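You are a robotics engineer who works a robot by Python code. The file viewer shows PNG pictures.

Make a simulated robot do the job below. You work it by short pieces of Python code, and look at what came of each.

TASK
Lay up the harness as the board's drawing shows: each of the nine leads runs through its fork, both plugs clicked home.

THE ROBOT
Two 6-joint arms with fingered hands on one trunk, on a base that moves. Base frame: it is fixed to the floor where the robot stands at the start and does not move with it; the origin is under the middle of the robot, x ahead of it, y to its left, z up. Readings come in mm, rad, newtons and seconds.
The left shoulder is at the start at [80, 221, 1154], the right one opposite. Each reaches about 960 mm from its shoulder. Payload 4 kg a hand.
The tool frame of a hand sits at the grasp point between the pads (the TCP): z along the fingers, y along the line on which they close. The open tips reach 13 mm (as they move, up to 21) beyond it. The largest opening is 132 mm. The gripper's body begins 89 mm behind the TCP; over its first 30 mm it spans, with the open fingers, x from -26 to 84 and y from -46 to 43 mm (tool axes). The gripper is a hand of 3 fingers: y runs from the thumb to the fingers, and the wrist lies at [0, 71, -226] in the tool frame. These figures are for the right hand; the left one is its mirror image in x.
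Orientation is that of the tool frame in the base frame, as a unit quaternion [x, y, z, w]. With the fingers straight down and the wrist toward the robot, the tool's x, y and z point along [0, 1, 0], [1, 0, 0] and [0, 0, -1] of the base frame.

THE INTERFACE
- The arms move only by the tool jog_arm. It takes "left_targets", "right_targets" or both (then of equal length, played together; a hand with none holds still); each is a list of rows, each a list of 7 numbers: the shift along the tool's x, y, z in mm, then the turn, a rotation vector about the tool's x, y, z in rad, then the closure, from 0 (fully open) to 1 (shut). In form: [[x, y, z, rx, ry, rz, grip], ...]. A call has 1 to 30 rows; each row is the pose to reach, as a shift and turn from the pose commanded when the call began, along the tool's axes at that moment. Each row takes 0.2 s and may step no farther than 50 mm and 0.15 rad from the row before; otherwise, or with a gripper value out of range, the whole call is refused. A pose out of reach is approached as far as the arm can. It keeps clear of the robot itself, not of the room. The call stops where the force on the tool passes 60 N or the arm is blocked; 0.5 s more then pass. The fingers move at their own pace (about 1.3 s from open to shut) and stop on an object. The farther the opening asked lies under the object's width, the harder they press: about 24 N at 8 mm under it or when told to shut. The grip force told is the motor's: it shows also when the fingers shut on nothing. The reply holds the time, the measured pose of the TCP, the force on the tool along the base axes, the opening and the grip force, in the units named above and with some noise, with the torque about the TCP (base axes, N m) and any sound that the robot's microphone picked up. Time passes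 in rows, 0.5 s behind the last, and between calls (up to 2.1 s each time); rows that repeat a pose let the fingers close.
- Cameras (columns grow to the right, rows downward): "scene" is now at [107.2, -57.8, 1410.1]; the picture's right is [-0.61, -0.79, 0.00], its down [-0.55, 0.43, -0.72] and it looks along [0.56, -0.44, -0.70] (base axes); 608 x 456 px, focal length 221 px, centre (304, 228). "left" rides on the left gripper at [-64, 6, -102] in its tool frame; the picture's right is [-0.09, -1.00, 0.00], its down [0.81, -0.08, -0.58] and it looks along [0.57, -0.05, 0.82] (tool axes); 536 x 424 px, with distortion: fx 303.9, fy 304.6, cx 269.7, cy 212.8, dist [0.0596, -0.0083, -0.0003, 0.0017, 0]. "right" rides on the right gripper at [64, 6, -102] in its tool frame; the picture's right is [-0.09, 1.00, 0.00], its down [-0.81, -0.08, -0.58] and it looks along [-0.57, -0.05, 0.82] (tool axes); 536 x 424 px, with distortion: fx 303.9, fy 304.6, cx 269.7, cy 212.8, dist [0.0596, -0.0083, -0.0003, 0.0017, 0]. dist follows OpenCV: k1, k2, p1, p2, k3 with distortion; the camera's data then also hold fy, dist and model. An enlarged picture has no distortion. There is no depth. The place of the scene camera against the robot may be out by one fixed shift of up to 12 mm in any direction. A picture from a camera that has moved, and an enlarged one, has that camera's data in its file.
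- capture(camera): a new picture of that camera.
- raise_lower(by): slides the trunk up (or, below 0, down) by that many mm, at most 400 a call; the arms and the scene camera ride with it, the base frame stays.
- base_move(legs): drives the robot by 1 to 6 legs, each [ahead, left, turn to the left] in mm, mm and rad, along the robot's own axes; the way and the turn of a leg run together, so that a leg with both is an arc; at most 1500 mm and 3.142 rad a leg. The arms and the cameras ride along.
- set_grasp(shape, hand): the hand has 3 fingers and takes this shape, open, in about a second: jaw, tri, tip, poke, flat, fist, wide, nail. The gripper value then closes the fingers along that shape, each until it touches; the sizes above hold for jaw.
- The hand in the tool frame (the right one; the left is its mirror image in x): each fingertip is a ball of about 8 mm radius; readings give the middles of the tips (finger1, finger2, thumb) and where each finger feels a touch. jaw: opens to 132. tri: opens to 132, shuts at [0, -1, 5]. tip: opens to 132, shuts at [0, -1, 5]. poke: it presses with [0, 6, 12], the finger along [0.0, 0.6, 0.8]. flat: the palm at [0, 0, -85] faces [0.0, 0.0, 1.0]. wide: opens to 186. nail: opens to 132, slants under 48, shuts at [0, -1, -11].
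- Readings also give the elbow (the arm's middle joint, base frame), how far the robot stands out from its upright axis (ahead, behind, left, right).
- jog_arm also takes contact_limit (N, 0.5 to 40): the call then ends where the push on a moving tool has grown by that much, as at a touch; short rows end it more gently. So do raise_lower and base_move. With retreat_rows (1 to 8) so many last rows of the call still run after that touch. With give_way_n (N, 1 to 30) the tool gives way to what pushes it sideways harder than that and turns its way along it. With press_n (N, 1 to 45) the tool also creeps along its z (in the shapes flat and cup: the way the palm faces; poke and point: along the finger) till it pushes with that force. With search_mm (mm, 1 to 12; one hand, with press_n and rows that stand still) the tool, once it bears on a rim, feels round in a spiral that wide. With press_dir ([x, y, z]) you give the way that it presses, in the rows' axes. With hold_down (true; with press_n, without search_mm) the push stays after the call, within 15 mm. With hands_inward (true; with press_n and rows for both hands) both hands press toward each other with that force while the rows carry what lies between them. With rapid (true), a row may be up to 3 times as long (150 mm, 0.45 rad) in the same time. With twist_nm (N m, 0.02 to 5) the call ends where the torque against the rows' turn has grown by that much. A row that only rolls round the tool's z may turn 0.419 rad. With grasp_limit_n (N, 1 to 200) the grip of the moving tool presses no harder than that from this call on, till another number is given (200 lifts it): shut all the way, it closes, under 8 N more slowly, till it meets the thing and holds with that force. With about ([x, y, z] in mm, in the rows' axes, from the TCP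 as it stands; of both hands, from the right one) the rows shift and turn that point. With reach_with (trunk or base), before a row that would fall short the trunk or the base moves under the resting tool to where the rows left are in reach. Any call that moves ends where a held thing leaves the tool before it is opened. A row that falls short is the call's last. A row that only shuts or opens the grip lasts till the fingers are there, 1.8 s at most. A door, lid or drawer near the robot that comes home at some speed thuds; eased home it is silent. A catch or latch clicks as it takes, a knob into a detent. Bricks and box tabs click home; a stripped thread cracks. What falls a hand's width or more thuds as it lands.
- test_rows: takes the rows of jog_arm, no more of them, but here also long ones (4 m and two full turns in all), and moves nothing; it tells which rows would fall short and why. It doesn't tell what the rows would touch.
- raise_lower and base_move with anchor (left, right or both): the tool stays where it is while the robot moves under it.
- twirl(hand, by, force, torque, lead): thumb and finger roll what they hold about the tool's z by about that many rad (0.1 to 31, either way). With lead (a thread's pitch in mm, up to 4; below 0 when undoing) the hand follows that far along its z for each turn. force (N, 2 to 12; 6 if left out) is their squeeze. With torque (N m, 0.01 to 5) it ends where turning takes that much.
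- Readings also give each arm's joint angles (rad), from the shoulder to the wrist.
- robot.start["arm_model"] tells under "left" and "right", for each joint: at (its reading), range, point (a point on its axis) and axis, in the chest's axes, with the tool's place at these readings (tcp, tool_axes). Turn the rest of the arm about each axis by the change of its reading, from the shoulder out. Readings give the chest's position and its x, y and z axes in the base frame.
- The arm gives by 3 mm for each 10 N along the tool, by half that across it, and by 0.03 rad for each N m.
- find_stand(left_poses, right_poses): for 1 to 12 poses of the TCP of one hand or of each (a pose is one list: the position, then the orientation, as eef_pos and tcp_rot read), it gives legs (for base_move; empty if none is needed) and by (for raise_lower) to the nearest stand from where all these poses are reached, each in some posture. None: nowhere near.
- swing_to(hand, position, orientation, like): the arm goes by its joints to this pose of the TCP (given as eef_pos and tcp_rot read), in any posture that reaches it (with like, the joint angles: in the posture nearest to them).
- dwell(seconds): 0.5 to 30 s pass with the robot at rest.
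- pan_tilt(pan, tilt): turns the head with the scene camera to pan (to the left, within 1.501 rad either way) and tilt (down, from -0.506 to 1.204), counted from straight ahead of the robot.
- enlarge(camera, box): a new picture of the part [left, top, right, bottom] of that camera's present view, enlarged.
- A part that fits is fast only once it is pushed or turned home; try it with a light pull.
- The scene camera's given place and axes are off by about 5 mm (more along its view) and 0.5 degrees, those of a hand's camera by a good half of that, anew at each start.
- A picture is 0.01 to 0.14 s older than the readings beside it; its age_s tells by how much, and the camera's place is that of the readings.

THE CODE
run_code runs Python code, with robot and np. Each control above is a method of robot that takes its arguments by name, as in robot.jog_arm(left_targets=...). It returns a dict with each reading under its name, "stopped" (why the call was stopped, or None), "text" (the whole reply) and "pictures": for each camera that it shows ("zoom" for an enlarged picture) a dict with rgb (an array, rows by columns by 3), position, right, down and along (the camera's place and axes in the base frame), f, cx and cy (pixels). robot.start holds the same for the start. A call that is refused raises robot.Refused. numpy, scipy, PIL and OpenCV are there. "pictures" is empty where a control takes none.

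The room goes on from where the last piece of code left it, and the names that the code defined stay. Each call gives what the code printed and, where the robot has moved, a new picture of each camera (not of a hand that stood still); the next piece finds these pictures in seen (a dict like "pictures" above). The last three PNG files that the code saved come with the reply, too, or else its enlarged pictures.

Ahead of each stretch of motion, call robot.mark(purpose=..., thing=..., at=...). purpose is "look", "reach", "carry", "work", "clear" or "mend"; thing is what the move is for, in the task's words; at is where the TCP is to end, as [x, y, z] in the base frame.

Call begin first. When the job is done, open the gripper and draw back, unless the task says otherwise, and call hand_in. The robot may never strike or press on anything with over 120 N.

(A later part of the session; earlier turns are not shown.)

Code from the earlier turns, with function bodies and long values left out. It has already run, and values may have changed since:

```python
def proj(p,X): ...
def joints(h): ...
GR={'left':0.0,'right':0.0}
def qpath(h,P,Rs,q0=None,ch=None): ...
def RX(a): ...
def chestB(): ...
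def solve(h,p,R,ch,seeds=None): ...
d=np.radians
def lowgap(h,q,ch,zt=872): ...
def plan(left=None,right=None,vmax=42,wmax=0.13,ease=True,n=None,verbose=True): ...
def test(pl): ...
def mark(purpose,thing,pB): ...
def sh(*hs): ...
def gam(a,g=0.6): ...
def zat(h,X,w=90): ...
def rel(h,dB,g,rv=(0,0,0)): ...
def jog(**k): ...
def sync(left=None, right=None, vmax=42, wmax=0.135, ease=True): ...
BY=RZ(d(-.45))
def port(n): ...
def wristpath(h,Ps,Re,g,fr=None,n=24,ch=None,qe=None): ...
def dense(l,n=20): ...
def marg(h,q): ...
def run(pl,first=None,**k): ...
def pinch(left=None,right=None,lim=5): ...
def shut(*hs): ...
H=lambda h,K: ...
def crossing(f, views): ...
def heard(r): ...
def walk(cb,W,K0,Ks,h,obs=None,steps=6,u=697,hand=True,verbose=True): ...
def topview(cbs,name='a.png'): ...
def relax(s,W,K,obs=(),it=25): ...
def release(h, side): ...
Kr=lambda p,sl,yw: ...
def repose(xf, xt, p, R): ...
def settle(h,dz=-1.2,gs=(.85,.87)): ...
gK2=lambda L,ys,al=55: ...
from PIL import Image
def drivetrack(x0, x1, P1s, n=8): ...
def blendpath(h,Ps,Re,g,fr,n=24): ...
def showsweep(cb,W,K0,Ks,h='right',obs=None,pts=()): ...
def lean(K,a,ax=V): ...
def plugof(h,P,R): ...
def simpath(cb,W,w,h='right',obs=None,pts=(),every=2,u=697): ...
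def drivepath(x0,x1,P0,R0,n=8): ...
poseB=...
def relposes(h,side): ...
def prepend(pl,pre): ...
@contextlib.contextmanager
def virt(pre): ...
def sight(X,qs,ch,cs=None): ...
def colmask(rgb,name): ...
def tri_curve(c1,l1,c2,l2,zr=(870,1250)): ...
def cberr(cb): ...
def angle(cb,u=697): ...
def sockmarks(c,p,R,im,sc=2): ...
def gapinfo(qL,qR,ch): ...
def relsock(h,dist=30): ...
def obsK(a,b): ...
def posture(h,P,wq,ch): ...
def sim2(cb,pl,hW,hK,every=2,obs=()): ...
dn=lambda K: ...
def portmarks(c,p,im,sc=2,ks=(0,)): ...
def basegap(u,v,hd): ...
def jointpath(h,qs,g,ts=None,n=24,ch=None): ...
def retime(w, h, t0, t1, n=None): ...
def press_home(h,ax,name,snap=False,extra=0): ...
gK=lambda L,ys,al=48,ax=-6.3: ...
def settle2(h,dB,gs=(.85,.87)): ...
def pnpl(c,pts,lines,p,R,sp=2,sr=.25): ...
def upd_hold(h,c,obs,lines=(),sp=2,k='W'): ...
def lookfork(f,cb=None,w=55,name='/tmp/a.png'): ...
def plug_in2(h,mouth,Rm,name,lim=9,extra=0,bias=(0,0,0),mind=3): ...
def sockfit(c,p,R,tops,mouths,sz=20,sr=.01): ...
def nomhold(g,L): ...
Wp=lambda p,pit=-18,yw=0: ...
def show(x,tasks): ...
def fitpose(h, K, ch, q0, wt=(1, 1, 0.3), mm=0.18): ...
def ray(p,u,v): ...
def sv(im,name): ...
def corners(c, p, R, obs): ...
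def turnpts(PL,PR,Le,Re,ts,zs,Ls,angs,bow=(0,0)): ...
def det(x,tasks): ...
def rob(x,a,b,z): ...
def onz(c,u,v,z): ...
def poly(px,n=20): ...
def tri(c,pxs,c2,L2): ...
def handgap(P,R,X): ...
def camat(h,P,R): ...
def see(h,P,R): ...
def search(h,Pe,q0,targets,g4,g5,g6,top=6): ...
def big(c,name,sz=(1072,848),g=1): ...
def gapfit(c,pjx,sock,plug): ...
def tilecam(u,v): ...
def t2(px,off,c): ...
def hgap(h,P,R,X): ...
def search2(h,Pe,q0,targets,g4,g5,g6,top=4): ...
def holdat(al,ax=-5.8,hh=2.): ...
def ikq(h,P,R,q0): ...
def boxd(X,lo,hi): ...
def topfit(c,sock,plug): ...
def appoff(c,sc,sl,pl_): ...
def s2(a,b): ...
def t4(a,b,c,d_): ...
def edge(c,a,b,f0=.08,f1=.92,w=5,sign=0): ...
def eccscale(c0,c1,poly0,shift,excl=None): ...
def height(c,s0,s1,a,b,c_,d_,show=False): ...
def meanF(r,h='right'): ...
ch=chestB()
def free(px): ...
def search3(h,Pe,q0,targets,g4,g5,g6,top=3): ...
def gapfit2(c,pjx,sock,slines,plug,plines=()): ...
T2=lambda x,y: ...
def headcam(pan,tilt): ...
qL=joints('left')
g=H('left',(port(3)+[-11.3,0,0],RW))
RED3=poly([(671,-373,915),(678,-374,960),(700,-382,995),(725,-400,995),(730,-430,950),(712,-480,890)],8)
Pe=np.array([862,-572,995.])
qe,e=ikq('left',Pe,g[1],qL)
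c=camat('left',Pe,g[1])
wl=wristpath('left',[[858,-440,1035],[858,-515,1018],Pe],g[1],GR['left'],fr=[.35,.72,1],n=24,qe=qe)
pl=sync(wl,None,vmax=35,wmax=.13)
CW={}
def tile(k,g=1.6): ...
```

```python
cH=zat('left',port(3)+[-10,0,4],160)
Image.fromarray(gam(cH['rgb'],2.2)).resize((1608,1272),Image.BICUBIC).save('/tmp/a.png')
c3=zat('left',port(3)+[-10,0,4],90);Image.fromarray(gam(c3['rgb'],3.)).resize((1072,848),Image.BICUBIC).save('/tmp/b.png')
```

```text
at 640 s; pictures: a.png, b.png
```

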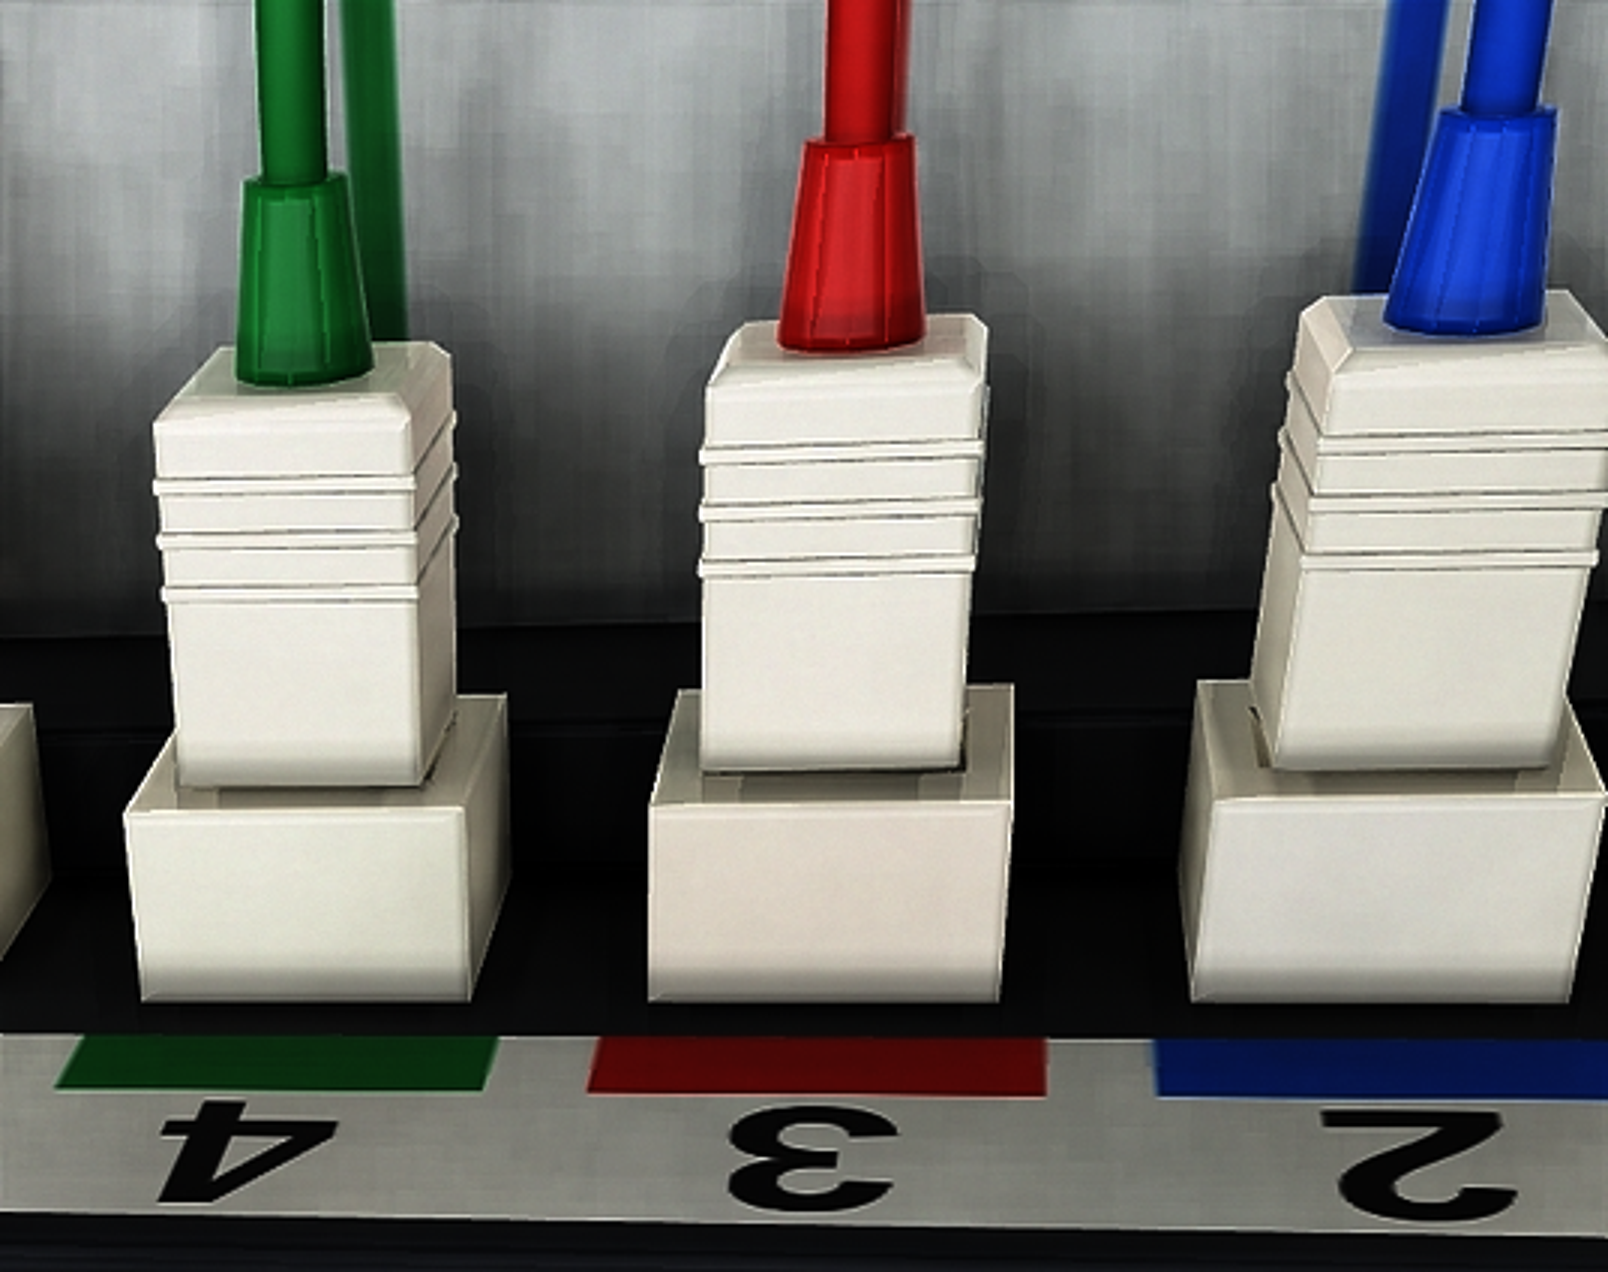

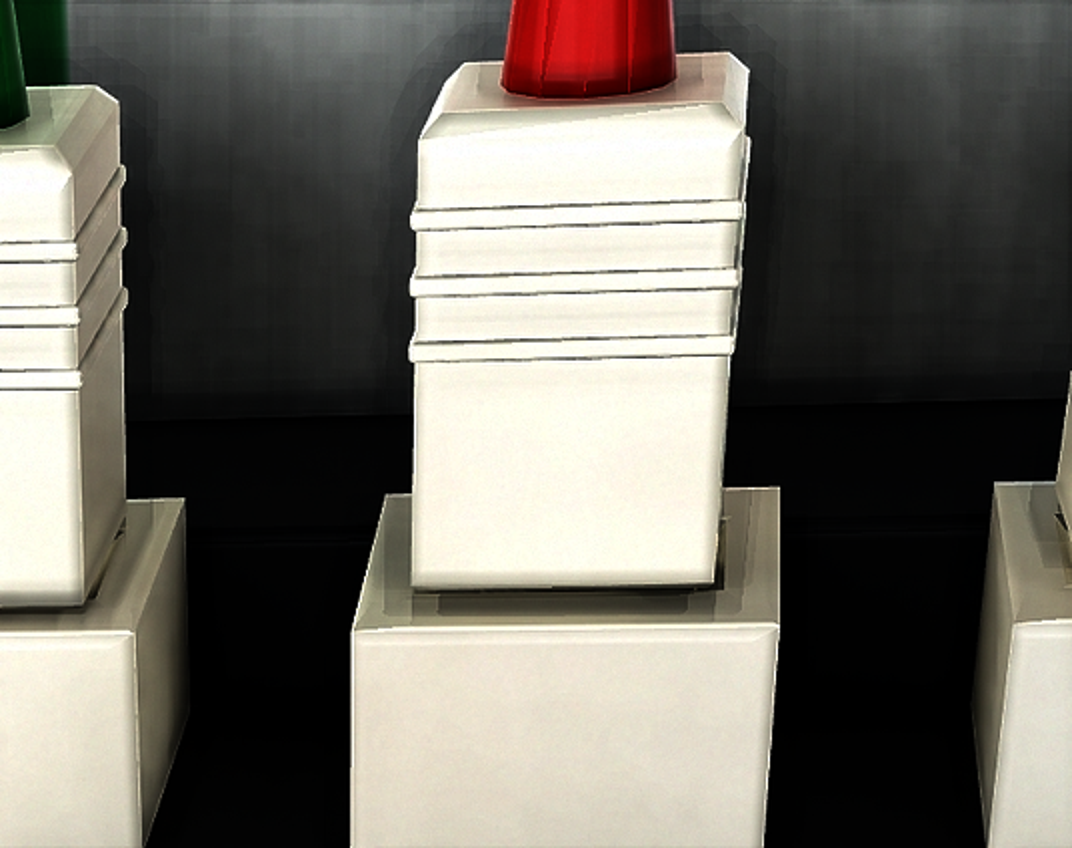

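```python
pW=port(3)+[-11.6,0,0]
def capsT(tips):
    out=[]
    for k,tp in enumerate(tips):
        tp=np.array(tp,float);c_=[tp,tp+[0,10.5,-11.5],tp+[0,21,-36],tp*[1,0,0]+[0,36,-85]] if k<2 else [tp,tp+[0,-13.7,-16.7],tp+[0,-27,-36],np.array([0,-34,-85.])]
        out.append((dense(c_,8),8.4));out.append(((tp+[0,1.5 if k<2 else -1.5,8.6])[None],1.2))
    return out
def segd(X,a,b): a=np.array(a,float);b=np.array(b,float);t=np.clip((X-a)@(b-a)/((b-a)@(b-a)),0,1);return np.linalg.norm(X-(a+t[:,None]*(b-a)),axis=1)
def clearW(X,own=True):
    g=[boxd(X,np.array([11.6,-120,-10.3]),np.array([23,120,10.3])),boxd(X,np.array([23,-120,-40]),np.array([50,120,36])),X[:,2]+31]
    for y in(-32,32):
        g+= [boxd(X,np.array([-10.5,y-7.5,-8]),np.array([11,y+7.5,8])),segd(X,(-12,y,0),(-20,y,0))-4.]
    if own: g.append(boxd(X,np.array([-10.3,-7.2,-9]),np.array([11,7.2,7.8])))
    return np.min(g,0)
def bootpose(h,sx,pitch,lean,xp,ys):
    f=np.array([12.*sx,10.5,5.]);t=np.array([0,-5.,2.]);m=(f+t)/2;l=(f-t)/np.linalg.norm(f-t)
    zt=np.array([0,0,1.]);zt=zt-(zt@l)*l;zt/=np.linalg.norm(zt);A=np.c_[l,zt,np.cross(l,zt)]
    L=np.array([0,ys,0.]);Z=np.array([np.sin(d(pitch)),0,-np.cos(d(pitch))]);Bm=RX(d(lean))@np.c_[L,Z,np.cross(L,Z)]
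    R=Bm@A.T;return np.array([xp,0,-1.])-R@m,R,m,l
res_=[]
for h,cx in(('right',64),('left',-64)):
  for sx in(1,-1):
    for ys in(1,-1):
      for pitch in range(-20,71,10):
        for lean in range(-45,46,15):
          for xp in(-19.5,):
            P,R,m,l=bootpose(h,sx,pitch,lean,xp,ys);cam=P+R@[cx,6,-102];body=[P+R@np.array([x_,y_,-100]) for x_ in(-28,28) for y_ in(-45,45)]
            if cam[2]<60 or min(b[2] for b in body)<28: continue
            gs=[]
            for yf,yt,ysp in((17,-15,17),(13,-9,11),(10.5,-5,4),(10.5,-5,-1)):
                tips=[[12.*sx,yf,5],[-12.*sx,ysp,5 if ysp>0 else 2],[0,yt,3]]
                gs.append(min((clearW(X@R.T+P)-r_).min() for X,r_ in capsT(tips)))
            res_.append((round(min(gs),1),h,sx,ys,pitch,lean,np.round(gs,1).tolist(),P,R))
res_.sort(key=lambda x:-x[0])
ch=chestB();n_=0
for o in res_[:160]:
    h=o[1];q,e=ikq(h,pW+BY@o[7],BY@o[8],joints(h))
    if e>2e-3:
        s_=solve(h,pW+BY@o[7],BY@o[8],ch)
        if s_ is None or s_[1]>2e-3: continue
        q=s_[0]
    print(o[:7],'z',o[8][:,2].round(2),'q',q.round(2),'dq',np.abs(q-joints(h)).max().round(2),'marg %.2f'%marg(h,q),'low %.0f'%lowgap(h,q,ch));n_+=1
    if n_>34: break
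```

```text
(np.float64(-0.8), 'left', -1, 1, 20, -30, [0.0, -0.8, 0.1, 0.1]) z [ 0.34 -0.33 -0.88] q [-0.18  0.1   1.2  -0.62 -0.13 -2.5 ] dq 1.64 marg 0.50 low 86
(np.float64(-0.9), 'left', -1, 1, 10, -30, [0.1, -0.9, -0.5, -0.5]) z [ 0.17 -0.36 -0.92] q [-0.09  0.13  1.21  0.47 -0.28  2.74] dq 3.62 marg 0.26 low 91
(np.float64(-0.9), 'left', -1, 1, 30, -30, [-0.4, -0.9, 0.5, 0.5]) z [ 0.49 -0.3  -0.82] q [-0.27  0.09  1.14 -1.78 -0.29 -1.39] dq 1.48 marg 0.69 low 78
(np.float64(-1.0), 'right', 1, -1, 40, 15, [-1.0, -0.2, 0.5, 0.5]) z [ 0.64  0.05 -0.77] q [-0.43  0.59  0.34  1.85 -0.78  0.5 ] dq 2.01 marg -0.11 low 71
(np.float64(-1.0), 'right', -1, 1, 40, -30, [-0.6, -1.0, 0.3, 0.3]) z [ 0.64 -0.25 -0.73] q [-0.72  0.61  0.21  0.88  0.79  2.74] dq 1.95 marg -0.24 low 66
(np.float64(-1.0), 'left', -1, 1, 40, -30, [-0.6, -1.0, 0.3, 0.3]) z [ 0.64 -0.25 -0.73] q [-0.35  0.13  1.01 -2.05 -0.54 -1.15] dq 1.61 marg 0.56 low 68
(np.float64(-1.0), 'left', -1, 1, 40, -15, [-1.0, -0.2, 0.5, 0.5]) z [ 0.64 -0.05 -0.77] q [-0.39  0.19  0.99 -1.68 -0.55 -1.7 ] dq 1.24 marg 0.54 low 71
(np.float64(-1.1), 'left', -1, 1, 0, -30, [-0.8, -0.8, -1.1, -1.1]) z [ 0.   -0.36 -0.93] q [-0.02  0.2   1.15  0.73 -0.48  2.53] dq 3.41 marg 0.47 low 89
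(np.float64(-1.8), 'left', -1, 1, 10, -45, [-1.2, -1.8, -0.4, -0.4]) z [ 0.17 -0.58 -0.8 ] q [-0.01  0.09  1.14 -1.33  0.28 -1.62] dq 2.05 marg 0.69 low 71
(np.float64(-1.8), 'left', -1, 1, 30, -45, [-1.5, -1.8, 0.3, 0.3]) z [ 0.49 -0.5  -0.71] q [-0.21  0.06  1.08 -2.59 -0.39 -0.4 ] dq 2.16 marg 0.27 low 67
(np.float64(-1.8), 'left', -1, 1, 40, -45, [-1.3, -1.8, 0.2, 0.2]) z [ 0.64 -0.43 -0.64] q [-0.31  0.11  0.94 -2.4  -0.66 -0.61] dq 1.97 marg 0.46 low 59
(np.float64(-2.1), 'right', 1, -1, 30, 15, [-2.1, -0.2, 0.6, 0.6]) z [ 0.49  0.08 -0.87] q [-0.43  0.65  0.32  1.56 -0.76  0.8 ] dq 1.73 marg -0.13 low 82
(np.float64(-2.1), 'right', -1, 1, 30, -15, [-2.1, -0.2, 0.6, 0.6]) z [ 0.49 -0.08 -0.87] q [-0.66  0.5   0.61 -1.53 -0.51 -1.03] dq 1.82 marg 0.16 low 73
(np.float64(-2.1), 'left', -1, 1, 30, -15, [-2.1, -0.2, 0.6, 0.6]) z [ 0.49 -0.08 -0.87] q [-0.32  0.17  1.11 -1.18 -0.42 -2.14] dq 1.35 marg 0.66 low 82
(np.float64(-2.8), 'left', -1, 1, 0, -45, [-0.7, -1.8, -2.8, -2.8]) z [ 0.   -0.59 -0.81] q [ 0.07  0.16  1.08  1.51 -0.49  1.86] dq 2.73 marg 0.63 low 67
(np.float64(-3.0), 'left', -1, 1, -10, -30, [-3.0, -2.7, -1.9, -1.9]) z [-0.17 -0.36 -0.92] q [ 0.04  0.29  1.03  0.87 -0.67  2.44] dq 3.31 marg 0.57 low 81
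(np.float64(-3.1), 'right', -1, 1, 20, -15, [-3.1, -0.0, 0.8, 0.8]) z [ 0.34 -0.09 -0.94] q [-0.68  0.62  0.47 -1.27 -0.59 -1.3 ] dq 2.09 marg 0.02 low 89
(np.float64(-3.1), 'left', -1, 1, 20, -15, [-3.1, -0.0, 0.8, 0.8]) z [ 0.34 -0.09 -0.94] q [-0.25  0.18  1.17 -0.57 -0.41 -2.7 ] dq 1.82 marg 0.30 low 91
(np.float64(-4.1), 'right', 1, -1, 40, 0, [-4.1, 0.1, 0.5, 0.5]) z [ 0.64 -0.15 -0.76] q [-0.5   0.46  0.61  1.61 -0.57  0.57] dq 1.78 marg 0.16 low 67
(np.float64(-4.1), 'left', -1, 1, 40, 0, [-4.1, 0.1, 0.5, 0.5]) z [ 0.64  0.15 -0.76] q [-0.43  0.29  0.87 -1.44 -0.64 -2.1 ] dq 1.22 marg 0.42 low 67
(np.float64(-5.3), 'left', -1, 1, -20, -30, [-5.3, -4.1, -2.8, -2.8]) z [-0.34 -0.33 -0.88] q [ 0.09  0.43  0.82  0.98 -0.82  2.35] dq 3.23 marg 0.37 low 70
(np.float64(-5.3), 'left', -1, 1, 0, -15, [-5.3, -1.2, 0.0, 0.0]) z [ 0.   -0.11 -0.99] q [-0.11  0.29  1.1   0.22 -0.63  2.93] dq 3.81 marg 0.07 low 99
(np.float64(-5.5), 'right', -1, -1, 50, 15, [-1.2, -3.2, -5.5, -3.2]) z [ 0.76  0.02 -0.65] q [-0.43  0.72  0.21  0.99 -0.93 -0.07] dq 1.81 marg -0.24 low 61
(np.float64(-5.5), 'left', 1, 1, 50, -15, [-1.2, -3.2, -5.5, -3.2]) z [ 0.76 -0.02 -0.65] q [-0.31  0.17  1.13 -0.01 -0.52  1.83] dq 2.71 marg 0.68 low 61
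(np.float64(-5.8), 'right', 1, -1, 30, 0, [-5.8, -1.4, 0.7, 0.7]) z [ 0.49 -0.15 -0.86] q [-0.51  0.51  0.63  1.22 -0.58  1.01] dq 1.4 marg 0.18 low 80
(np.float64(-5.8), 'left', -1, 1, 30, 0, [-5.8, -1.4, 0.7, 0.7]) z [ 0.49  0.15 -0.86] q [-0.38  0.29  0.98 -1.02 -0.6  -2.45] dq 1.58 marg 0.53 low 80
(np.float64(-5.9), 'left', 1, 1, 50, -30, [-5.9, -3.5, -4.1, -2.5]) z [ 0.76 -0.19 -0.63] q [-0.25  0.09  1.16  0.5  -0.28  1.41] dq 2.29 marg 0.71 low 59
(np.float64(-6.3), 'left', 1, 1, 50, -45, [-6.3, -4.8, -3.6, -2.2]) z [ 0.76 -0.34 -0.56] q [-0.19  0.06  1.1   1.87 -0.27  0.14] dq 2.31 marg 0.65 low 52
(np.float64(-6.5), 'right', 1, -1, 40, -15, [-6.5, -3.9, -2.0, -2.0]) z [ 0.64 -0.34 -0.69] q [-0.58  0.43  0.65  1.46 -0.37  0.53] dq 1.63 marg 0.20 low 58
(np.float64(-6.5), 'left', -1, 1, -10, -15, [-6.5, -2.3, -0.3, -0.3]) z [-0.17 -0.11 -0.98] q [-0.05  0.39  0.97  0.42 -0.75  2.79] dq 3.67 marg 0.21 low 96
(np.float64(-6.5), 'left', -1, 1, 40, 15, [-6.5, -3.9, -2.0, -2.0]) z [ 0.64  0.34 -0.69] q [-0.47  0.46  0.61 -1.37 -0.74 -2.29] dq 1.41 marg 0.16 low 58
(np.float64(-6.9), 'left', 1, 1, 40, -30, [-6.9, -5.8, -6.0, -3.7]) z [ 0.64 -0.25 -0.73] q [-0.16  0.1   1.21  0.74 -0.53  1.23] dq 2.1 marg 0.76 low 71
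(np.float64(-7.2), 'right', 1, -1, 30, -15, [-7.2, -4.1, -2.1, -2.1]) z [ 0.49 -0.37 -0.79] q [-0.61  0.48  0.66  0.88 -0.41  1.17] dq 1.36 marg 0.21 low 70
(np.float64(-7.2), 'right', -1, -1, 40, 0, [-3.6, -6.5, -7.2, -3.4]) z [ 0.64 -0.15 -0.76] q [-0.53  0.68  0.42  0.53 -0.98  0.36] dq 1.6 marg -0.03 low 71
(np.float64(-7.2), 'left', 1, 1, 40, 0, [-3.6, -6.5, -7.2, -3.4]) z [ 0.64  0.15 -0.76] q [-0.3   0.32  1.02  0.02 -0.87  1.79] dq 2.67 marg 0.57 low 71
at 640 s; pictures: none, as the robot has not moved
```

```python
LEAD=np.array([(-24,0,-2),(-35,0,-4),(-50,1,-9),(-70,4,-18),(-90,8,-26)],float)
res_=[]
for sx in(1,-1):
  for pitch in range(25,71,5):
    for lean in range(-40,11,5):
      for xp in(-19,-20.5,-22,-24):
        P,R,m,l=bootpose('left',sx,pitch,lean,xp,1);body=[P+R@np.array([x_,y_,-100]) for x_ in(-28,28) for y_ in(-45,45)]
        gs=[];gl=[]
        for yf,yt,ysp in((16,-14,16),(13,-9,11),(10.5,-5,6),(10.5,-5,-1)):
            tips=[[12.*sx,yf,5],[-12.*sx,ysp,5 if ysp>0 else 2],[0,yt,3]];C=capsT(tips)
            gs.append(min((clearW(X@R.T+P)-r_).min() for X,r_ in C))
            gl.append(min(min(segd(X@R.T+P,a,b).min() for a,b in zip(LEAD[:-1],LEAD[1:]))-r_-2.2 for X,r_ in C[2:4]))
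        res_.append((round(min(gs),1),sx,pitch,lean,xp,np.round(gs,1).tolist(),np.round(gl,1).tolist(),round(min(b[2] for b in body)),P,R))
for sx in(1,-1):
    rr=sorted([o for o in res_ if o[1]==sx],key=lambda o:-(min(o[0],1.)+.12*(o[4]+19)+.1*min(min(o[6]),0)))
    for o in rr[:9]:
        s_=solve('left',pW+BY@o[8],BY@o[9],ch);q=s_[0];print(o[:8],'z',o[9][:,2].round(2),'q',q.round(2),round(s_[1],3),'marg %.2f'%marg('left',q),'low %.0f'%lowgap('left',q,ch))
print(joints('left'))
```

```text
(np.float64(1.0), 1, 70, -35, -24, [1.9, 1.0, 1.0, 3.8], [12.6, 10.1, 8.6, 8.7], 13) z [ 0.93 -0.07 -0.36] q [-0.41  0.17  0.85 -2.23 -0.35 -2.16] 0.0 marg 0.40 low 29
(np.float64(1.1), 1, 70, -30, -24, [1.7, 1.4, 1.1, 3.5], [12.6, 10.1, 8.7, 8.6], 10) z [ 0.93 -0.04 -0.37] q [-0.42  0.18  0.86 -1.96 -0.32 -2.47] 0.0 marg 0.41 low 29
(np.float64(1.0), 1, 70, -25, -24, [1.2, 1.7, 1.0, 3.1], [12.6, 10.1, 8.7, 8.6], 7) z [ 0.93 -0.01 -0.37] q [-0.43  0.19  0.87 -1.69 -0.32 -2.79] 0.0 marg 0.22 low 29
(np.float64(0.9), 1, 70, -20, -24, [1.0, 1.9, 0.9, 2.6], [12.7, 10.2, 8.6, 8.6], 3) z [ 0.93  0.03 -0.37] q [-0.44  0.21  0.86 -1.46 -0.35 -3.  ] 0.062 marg 0.00 low 28
(np.float64(0.6), 1, 70, -15, -24, [1.2, 2.0, 0.6, 2.3], [12.7, 10.2, 8.6, 8.5], 0) z [ 0.93  0.06 -0.37] q [-0.45  0.23  0.85 -1.28 -0.39  3.  ] 0.0 marg 0.00 low 28
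(np.float64(0.5), 1, 70, -40, -24, [1.8, 0.5, 0.8, 4.1], [12.5, 10.1, 8.6, 8.7], 14) z [ 0.93 -0.1  -0.36] q [-0.4   0.17  0.83 -2.45 -0.4  -1.89] 0.0 marg 0.38 low 28
(np.float64(0.3), 1, 70, -10, -24, [1.8, 2.0, 0.3, 2.3], [12.7, 10.2, 8.6, 8.5], -4) z [ 0.93  0.09 -0.36] q [-0.46  0.26  0.82 -1.16 -0.44  2.84] 0.0 marg 0.17 low 26
(np.float64(-0.0), 1, 70, -35, -22, [0.6, 0.0, -0.0, 2.4], [13.4, 11.0, 9.6, 9.1], 13) z [ 0.93 -0.07 -0.36] q [-0.41  0.17  0.84 -2.24 -0.34 -2.15] 0.0 marg 0.39 low 29
(np.float64(0.0), 1, 70, -30, -22, [0.3, 0.5, 0.0, 2.1], [13.5, 11.0, 9.6, 9.1], 10) z [ 0.93 -0.04 -0.37] q [-0.42  0.18  0.86 -1.97 -0.32 -2.46] 0.0 marg 0.41 low 29
(np.float64(0.9), -1, 60, -10, -20.5, [1.0, 0.9, 1.3, 1.3], [-5.7, -8.8, -8.5, -2.9], 6) z [ 0.86  0.06 -0.51] q [-0.51  0.47  0.29 -2.18 -1.05 -1.26] 0.013 marg -0.16 low 43
(np.float64(0.8), -1, 60, -40, -22, [0.8, 1.0, 2.5, 2.5], [-6.5, -4.9, -2.9, 0.9], 6) z [ 0.86 -0.2  -0.48] q [-0.48  0.54  0.03 -2.33 -1.36 -0.59] 0.022 marg -0.42 low 33
(np.float64(1.9), -1, 60, -40, -24, [1.9, 3.0, 4.4, 4.4], [-6.3, -4.5, -2.4, 1.3], 6) z [ 0.86 -0.2  -0.48] q [-0.49  0.53  0.05 -2.32 -1.35 -0.6 ] 0.021 marg -0.40 low 31
(np.float64(1.9), -1, 55, -10, -22, [1.9, 2.1, 2.8, 2.8], [-5.3, -9.0, -8.4, -2.5], 16) z [ 0.81  0.05 -0.58] q [-0.49  0.35  0.58 -2.05 -0.89 -1.42] 0.0 marg 0.13 low 48
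(np.float64(0.9), -1, 60, -35, -22, [0.9, 1.2, 2.5, 2.5], [-8.0, -6.1, -3.8, 0.3], 6) z [ 0.86 -0.16 -0.49] q [-0.49  0.42  0.31 -2.29 -1.22 -0.79] 0.016 marg -0.14 low 34
(np.float64(1.4), -1, 50, -10, -22, [1.4, 2.1, 2.8, 2.8], [-5.6, -9.1, -8.3, -2.1], 26) z [ 0.76  0.04 -0.65] q [-0.47  0.28  0.76 -1.92 -0.76 -1.56] 0.0 marg 0.31 low 56
(np.float64(1.2), -1, 55, -25, -22, [1.2, 1.5, 2.7, 2.7], [-8.9, -9.1, -6.1, -0.8], 15) z [ 0.81 -0.1  -0.58] q [-0.47  0.3   0.62 -2.18 -0.96 -1.1 ] 0.0 marg 0.17 low 49
(np.float64(1.3), -1, 55, -5, -22, [1.3, 2.2, 2.8, 2.8], [-4.1, -8.1, -9.1, -3.0], 16) z [ 0.81  0.1  -0.58] q [-0.5   0.38  0.54 -2.01 -0.88 -1.52] 0.0 marg 0.09 low 46
(np.float64(1.7), -1, 35, -20, -22, [1.7, 1.7, 3.0, 3.0], [-8.8, -9.2, -5.9, 0.1], 52) z [ 0.57 -0.13 -0.81] q [-0.35  0.14  1.08 -1.59 -0.44 -1.71] 0.0 marg 0.63 low 76
[-0.171  0.66   0.841 -0.435 -1.772 -0.878]
at 640 s; pictures: none, as the robot has not moved
```

```python
Pb,Rb,m_,l_=bootpose('left',-1,35,-20,-21.,1);gWb=(pW+BY@Pb,BY@Rb);print(gWb)
Ppre=gWb[0]-gWb[1][:,2]*28
qe,e=ikq('left',Ppre,gWb[1],np.array([-.35,.14,1.08,-1.59,-.44,-1.71]));print(Ppre,qe.round(2),e)
wl=wristpath('left',[[828,-560,1000],[800,-550,975],Ppre],gWb[1],[.84,.87,.88],fr=[.5,.92,1],n=30,qe=qe)
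pl=sync(wl,None,vmax=30,wmax=.13);test(pl)
for P,R in list(zip(*pl['left'][:2]))[::2]: print(P.round(0),R[:,2].round(2),'cam',(P+R@[-64,6,-102]).round(0),'wrist',(P+R@[0,71,-226]).round(0))
```

```text
(array([ 821.295, -560.629,  900.874]), array([[-0.6  , -0.565,  0.566],
       [-0.745,  0.652, -0.139],
       [-0.291, -0.505, -0.813]]))
[ 805.449 -556.73   923.628] [-0.38  0.08  1.23 -1.41 -0.48 -1.91] 3.1505257027009346e-06
left rows 21 ikerr 0.000 marg 0.26 dq 0.16 low 109 qend [-0.38  0.08  1.23 -1.41 -0.48 -1.91]
armgap 166 at 19
every row is in reach
[ 860. -572.  996.] [ 0.07 -0.23 -0.97] cam [ 789. -541. 1088.] wrist [ 828. -587. 1230.]
[ 854. -569.  998.] [ 0.18 -0.32 -0.93] cam [ 776. -520. 1075.] wrist [ 783. -559. 1224.]
[ 846. -567.  999.] [ 0.24 -0.36 -0.9 ] cam [ 769. -502. 1066.] wrist [ 747. -541. 1213.]
[ 838. -564. 1000.] [ 0.29 -0.36 -0.88] cam [ 767. -488. 1060.] wrist [ 718. -527. 1201.]
[ 831. -561. 1000.] [ 0.34 -0.35 -0.87] cam [ 768. -477. 1058.] wrist [ 694. -515. 1187.]
[ 824. -559.  999.] [ 0.38 -0.33 -0.86] cam [ 770. -469. 1059.] wrist [ 673. -503. 1174.]
[ 815. -555.  995.] [ 0.43 -0.31 -0.85] cam [ 770. -464. 1060.] wrist [ 654. -492. 1157.]
[ 806. -552.  988.] [ 0.47 -0.27 -0.84] cam [ 770. -463. 1060.] wrist [ 639. -480. 1140.]
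[ 801. -550.  980.] [ 0.53 -0.24 -0.81] cam [ 770. -466. 1060.] wrist [ 630. -470. 1122.]
[ 801. -551.  954.] [ 0.57 -0.19 -0.8 ] cam [ 775. -476. 1045.] wrist [ 629. -468. 1095.]
[ 805. -557.  924.] [ 0.57 -0.14 -0.81] cam [ 783. -491. 1022.] wrist [ 637. -479. 1071.]
at 640 s; pictures: scene
```

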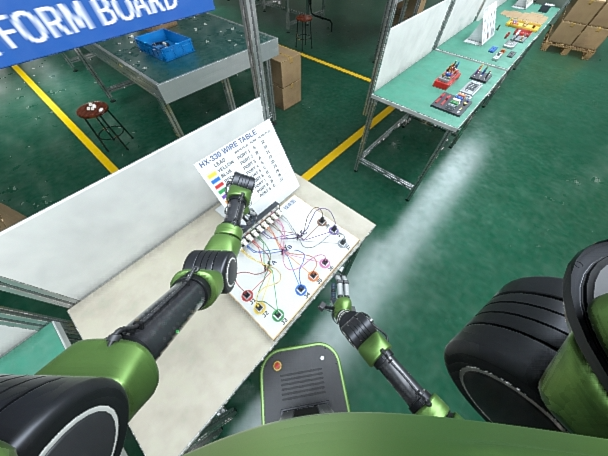

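```python
import inspect
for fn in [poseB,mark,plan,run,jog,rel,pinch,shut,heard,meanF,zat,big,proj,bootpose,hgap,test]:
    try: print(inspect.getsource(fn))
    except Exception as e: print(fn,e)
print(poseB('left')); print(gWb); print(Ppre)
print(type(pl), {k:len(v) for k,v in pl.items()} if isinstance(pl,dict) else len(pl))
```

```text
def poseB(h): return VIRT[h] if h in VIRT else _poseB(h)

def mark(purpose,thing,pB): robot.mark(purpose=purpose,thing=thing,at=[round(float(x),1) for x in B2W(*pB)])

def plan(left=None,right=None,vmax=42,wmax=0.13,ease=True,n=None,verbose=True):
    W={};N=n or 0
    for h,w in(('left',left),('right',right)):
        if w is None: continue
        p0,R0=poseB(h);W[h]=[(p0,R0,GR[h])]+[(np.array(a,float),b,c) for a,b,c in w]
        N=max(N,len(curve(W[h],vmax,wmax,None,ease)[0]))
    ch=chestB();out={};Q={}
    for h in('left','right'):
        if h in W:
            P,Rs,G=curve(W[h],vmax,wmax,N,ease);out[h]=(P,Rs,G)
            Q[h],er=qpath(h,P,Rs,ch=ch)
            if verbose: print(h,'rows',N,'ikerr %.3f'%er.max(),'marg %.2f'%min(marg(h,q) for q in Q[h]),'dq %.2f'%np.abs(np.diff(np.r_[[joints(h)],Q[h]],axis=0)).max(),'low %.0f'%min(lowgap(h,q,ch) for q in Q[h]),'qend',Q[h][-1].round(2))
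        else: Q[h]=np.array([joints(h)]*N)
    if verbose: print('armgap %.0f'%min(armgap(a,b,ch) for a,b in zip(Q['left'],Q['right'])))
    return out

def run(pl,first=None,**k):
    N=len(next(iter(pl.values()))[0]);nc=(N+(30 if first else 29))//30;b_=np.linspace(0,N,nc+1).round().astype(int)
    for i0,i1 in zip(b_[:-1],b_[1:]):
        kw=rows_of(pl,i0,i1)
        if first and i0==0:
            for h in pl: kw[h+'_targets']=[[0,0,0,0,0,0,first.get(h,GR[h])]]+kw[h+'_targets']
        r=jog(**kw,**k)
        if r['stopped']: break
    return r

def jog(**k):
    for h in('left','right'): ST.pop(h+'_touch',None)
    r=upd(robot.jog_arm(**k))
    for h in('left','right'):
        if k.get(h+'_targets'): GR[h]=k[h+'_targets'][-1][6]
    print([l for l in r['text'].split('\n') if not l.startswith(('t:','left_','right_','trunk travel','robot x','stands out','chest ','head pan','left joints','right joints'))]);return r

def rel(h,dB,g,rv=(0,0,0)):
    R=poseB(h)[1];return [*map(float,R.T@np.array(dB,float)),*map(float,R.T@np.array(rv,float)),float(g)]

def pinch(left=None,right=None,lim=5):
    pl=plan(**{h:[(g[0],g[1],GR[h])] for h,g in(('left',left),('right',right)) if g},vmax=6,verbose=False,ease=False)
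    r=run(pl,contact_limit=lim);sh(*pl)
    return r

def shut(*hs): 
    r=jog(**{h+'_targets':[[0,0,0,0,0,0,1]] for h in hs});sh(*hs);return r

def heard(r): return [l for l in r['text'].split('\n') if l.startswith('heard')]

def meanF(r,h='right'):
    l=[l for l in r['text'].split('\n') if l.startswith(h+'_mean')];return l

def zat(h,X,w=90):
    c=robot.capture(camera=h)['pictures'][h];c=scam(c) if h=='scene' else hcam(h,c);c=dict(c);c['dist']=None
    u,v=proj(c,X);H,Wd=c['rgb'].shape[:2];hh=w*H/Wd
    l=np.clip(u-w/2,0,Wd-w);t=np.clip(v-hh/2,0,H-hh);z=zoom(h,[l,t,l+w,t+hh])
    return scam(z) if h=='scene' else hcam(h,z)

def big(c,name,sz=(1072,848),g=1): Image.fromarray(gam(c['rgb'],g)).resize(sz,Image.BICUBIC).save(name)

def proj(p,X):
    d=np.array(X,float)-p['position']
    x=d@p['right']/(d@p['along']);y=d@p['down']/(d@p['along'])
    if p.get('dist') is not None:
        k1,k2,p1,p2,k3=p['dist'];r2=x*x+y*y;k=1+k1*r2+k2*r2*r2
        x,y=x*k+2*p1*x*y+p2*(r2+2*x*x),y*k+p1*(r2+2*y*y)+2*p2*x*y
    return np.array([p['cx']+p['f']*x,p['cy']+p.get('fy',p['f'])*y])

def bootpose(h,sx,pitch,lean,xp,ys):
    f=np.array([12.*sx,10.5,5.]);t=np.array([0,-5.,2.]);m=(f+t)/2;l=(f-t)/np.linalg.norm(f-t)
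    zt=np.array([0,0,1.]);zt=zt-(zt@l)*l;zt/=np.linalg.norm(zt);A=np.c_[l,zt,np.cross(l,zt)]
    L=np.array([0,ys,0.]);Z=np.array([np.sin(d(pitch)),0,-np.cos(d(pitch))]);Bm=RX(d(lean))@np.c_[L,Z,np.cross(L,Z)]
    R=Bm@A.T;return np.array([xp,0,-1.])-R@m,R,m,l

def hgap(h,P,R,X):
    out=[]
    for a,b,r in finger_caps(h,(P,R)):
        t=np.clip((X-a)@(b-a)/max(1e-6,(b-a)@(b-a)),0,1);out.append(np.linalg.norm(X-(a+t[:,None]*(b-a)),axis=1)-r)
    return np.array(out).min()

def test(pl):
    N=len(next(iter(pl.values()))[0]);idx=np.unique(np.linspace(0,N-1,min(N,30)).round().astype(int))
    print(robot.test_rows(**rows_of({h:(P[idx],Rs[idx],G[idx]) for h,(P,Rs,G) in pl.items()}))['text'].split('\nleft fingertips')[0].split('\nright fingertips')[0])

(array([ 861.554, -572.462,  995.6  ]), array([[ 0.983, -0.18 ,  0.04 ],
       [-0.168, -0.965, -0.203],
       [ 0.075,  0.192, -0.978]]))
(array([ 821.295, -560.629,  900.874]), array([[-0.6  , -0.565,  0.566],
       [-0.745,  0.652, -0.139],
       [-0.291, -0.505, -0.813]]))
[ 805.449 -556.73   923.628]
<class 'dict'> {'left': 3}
at 640 s; pictures: none, as the robot has not moved
```

```python
c=zat('left',port(3)+np.array([-12,0,0]),130); big(c,'a.png')
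c2=zat('scene',np.array([720,-600,890.]),200); big(c2,'b.png',(1216,912))
c3=robot.capture(camera='left')['pictures']['left']; big(c3,'c.png')
P,Rs,G=pl['left']; print(np.c_[P.round(0),np.round(G,2)])
```

```text
[[ 860.   -572.    996.      0.82]
 [ 857.   -571.    997.      0.82]
 [ 854.   -569.    998.      0.82]
 [ 850.   -568.    999.      0.83]
 [ 846.   -567.    999.      0.83]
 [ 842.   -565.   1000.      0.83]
 [ 838.   -564.   1000.      0.83]
 [ 835.   -563.   1000.      0.84]
 [ 831.   -561.   1000.      0.84]
 [ 828.   -560.   1000.      0.84]
 [ 824.   -559.    999.      0.84]
 [ 819.   -557.    998.      0.85]
 [ 815.   -555.    995.      0.85]
 [ 810.   -554.    992.      0.85]
 [ 806.   -552.    988.      0.86]
 [ 803.   -551.    984.      0.86]
 [ 801.   -550.    980.      0.87]
 [ 800.   -550.    976.      0.87]
 [ 801.   -551.    954.      0.87]
 [ 803.   -555.    933.      0.88]
 [ 805.   -557.    924.      0.88]]
at 640 s; pictures: a.png, b.png, c.png
```

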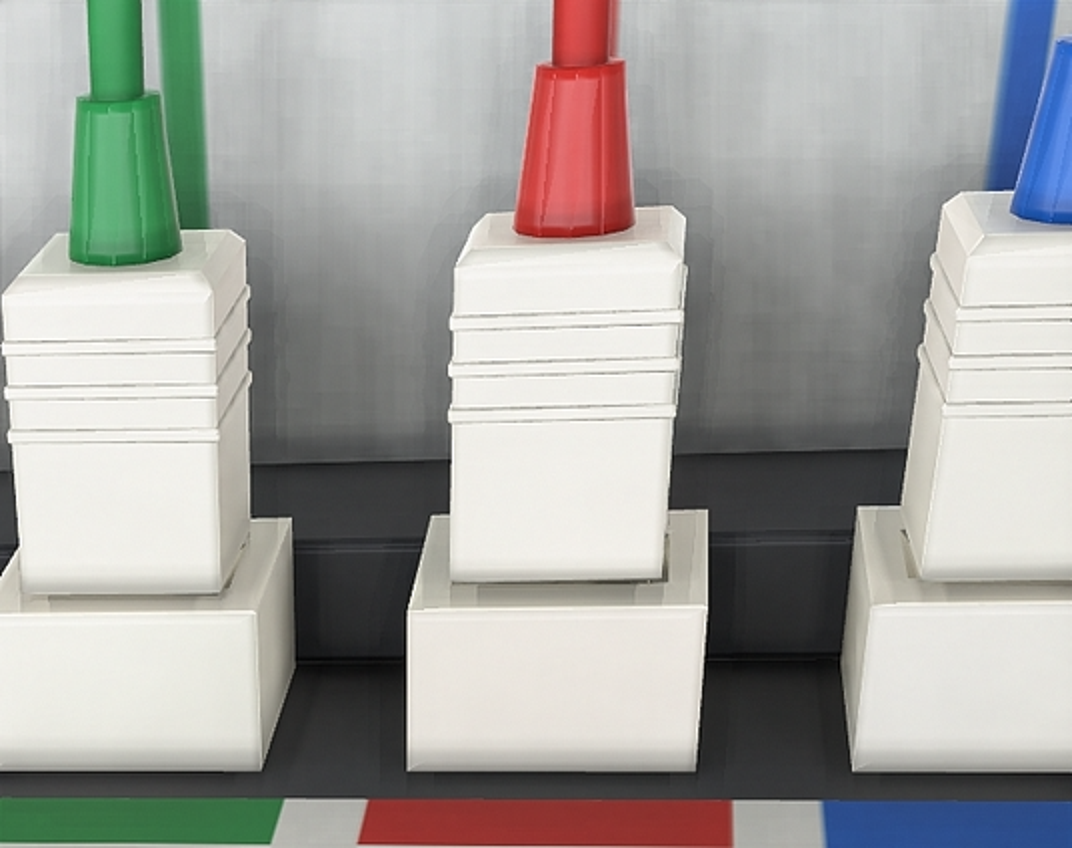

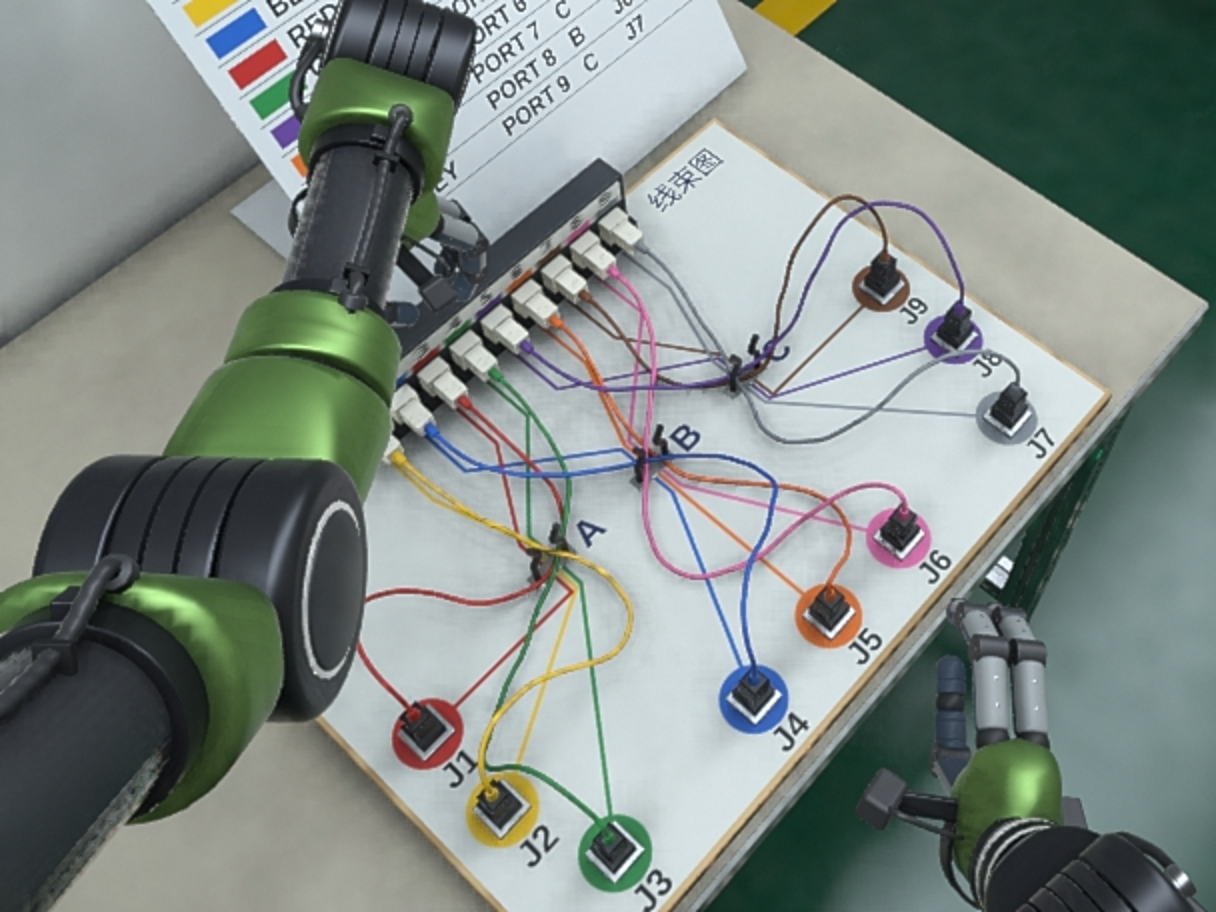

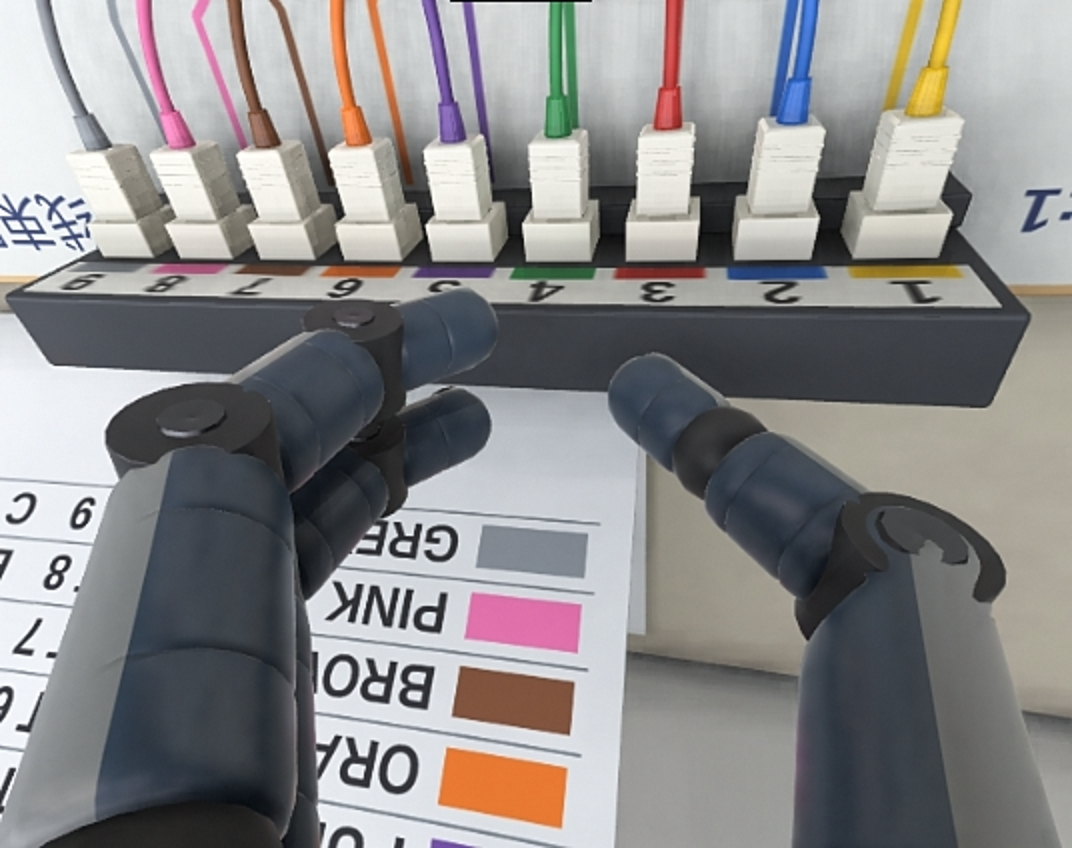

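```python
mark('reach','red lead, white plug in port 3',gWb[0])
r=run(pl,contact_limit=None) if False else run(pl)
sh('left')
c=zat('left',port(3)+np.array([-18,0,0]),150); big(c,'a.png')
c3=robot.capture(camera='left')['pictures']['left']; big(c3,'c.png')
```

```text
['stops so far: 2']
t 644.9 left [ 806.7 -557.   921.8] F [ 0.1 -0.1  0.3] w 16.4 gf 0.1 tips [[-11.6, 16.2, 4.8], [11.8, 16.2, 5.5], [0.0, -16.7, 3.8]] []
at 645 s; pictures: scene, left, a.png, c.png
```

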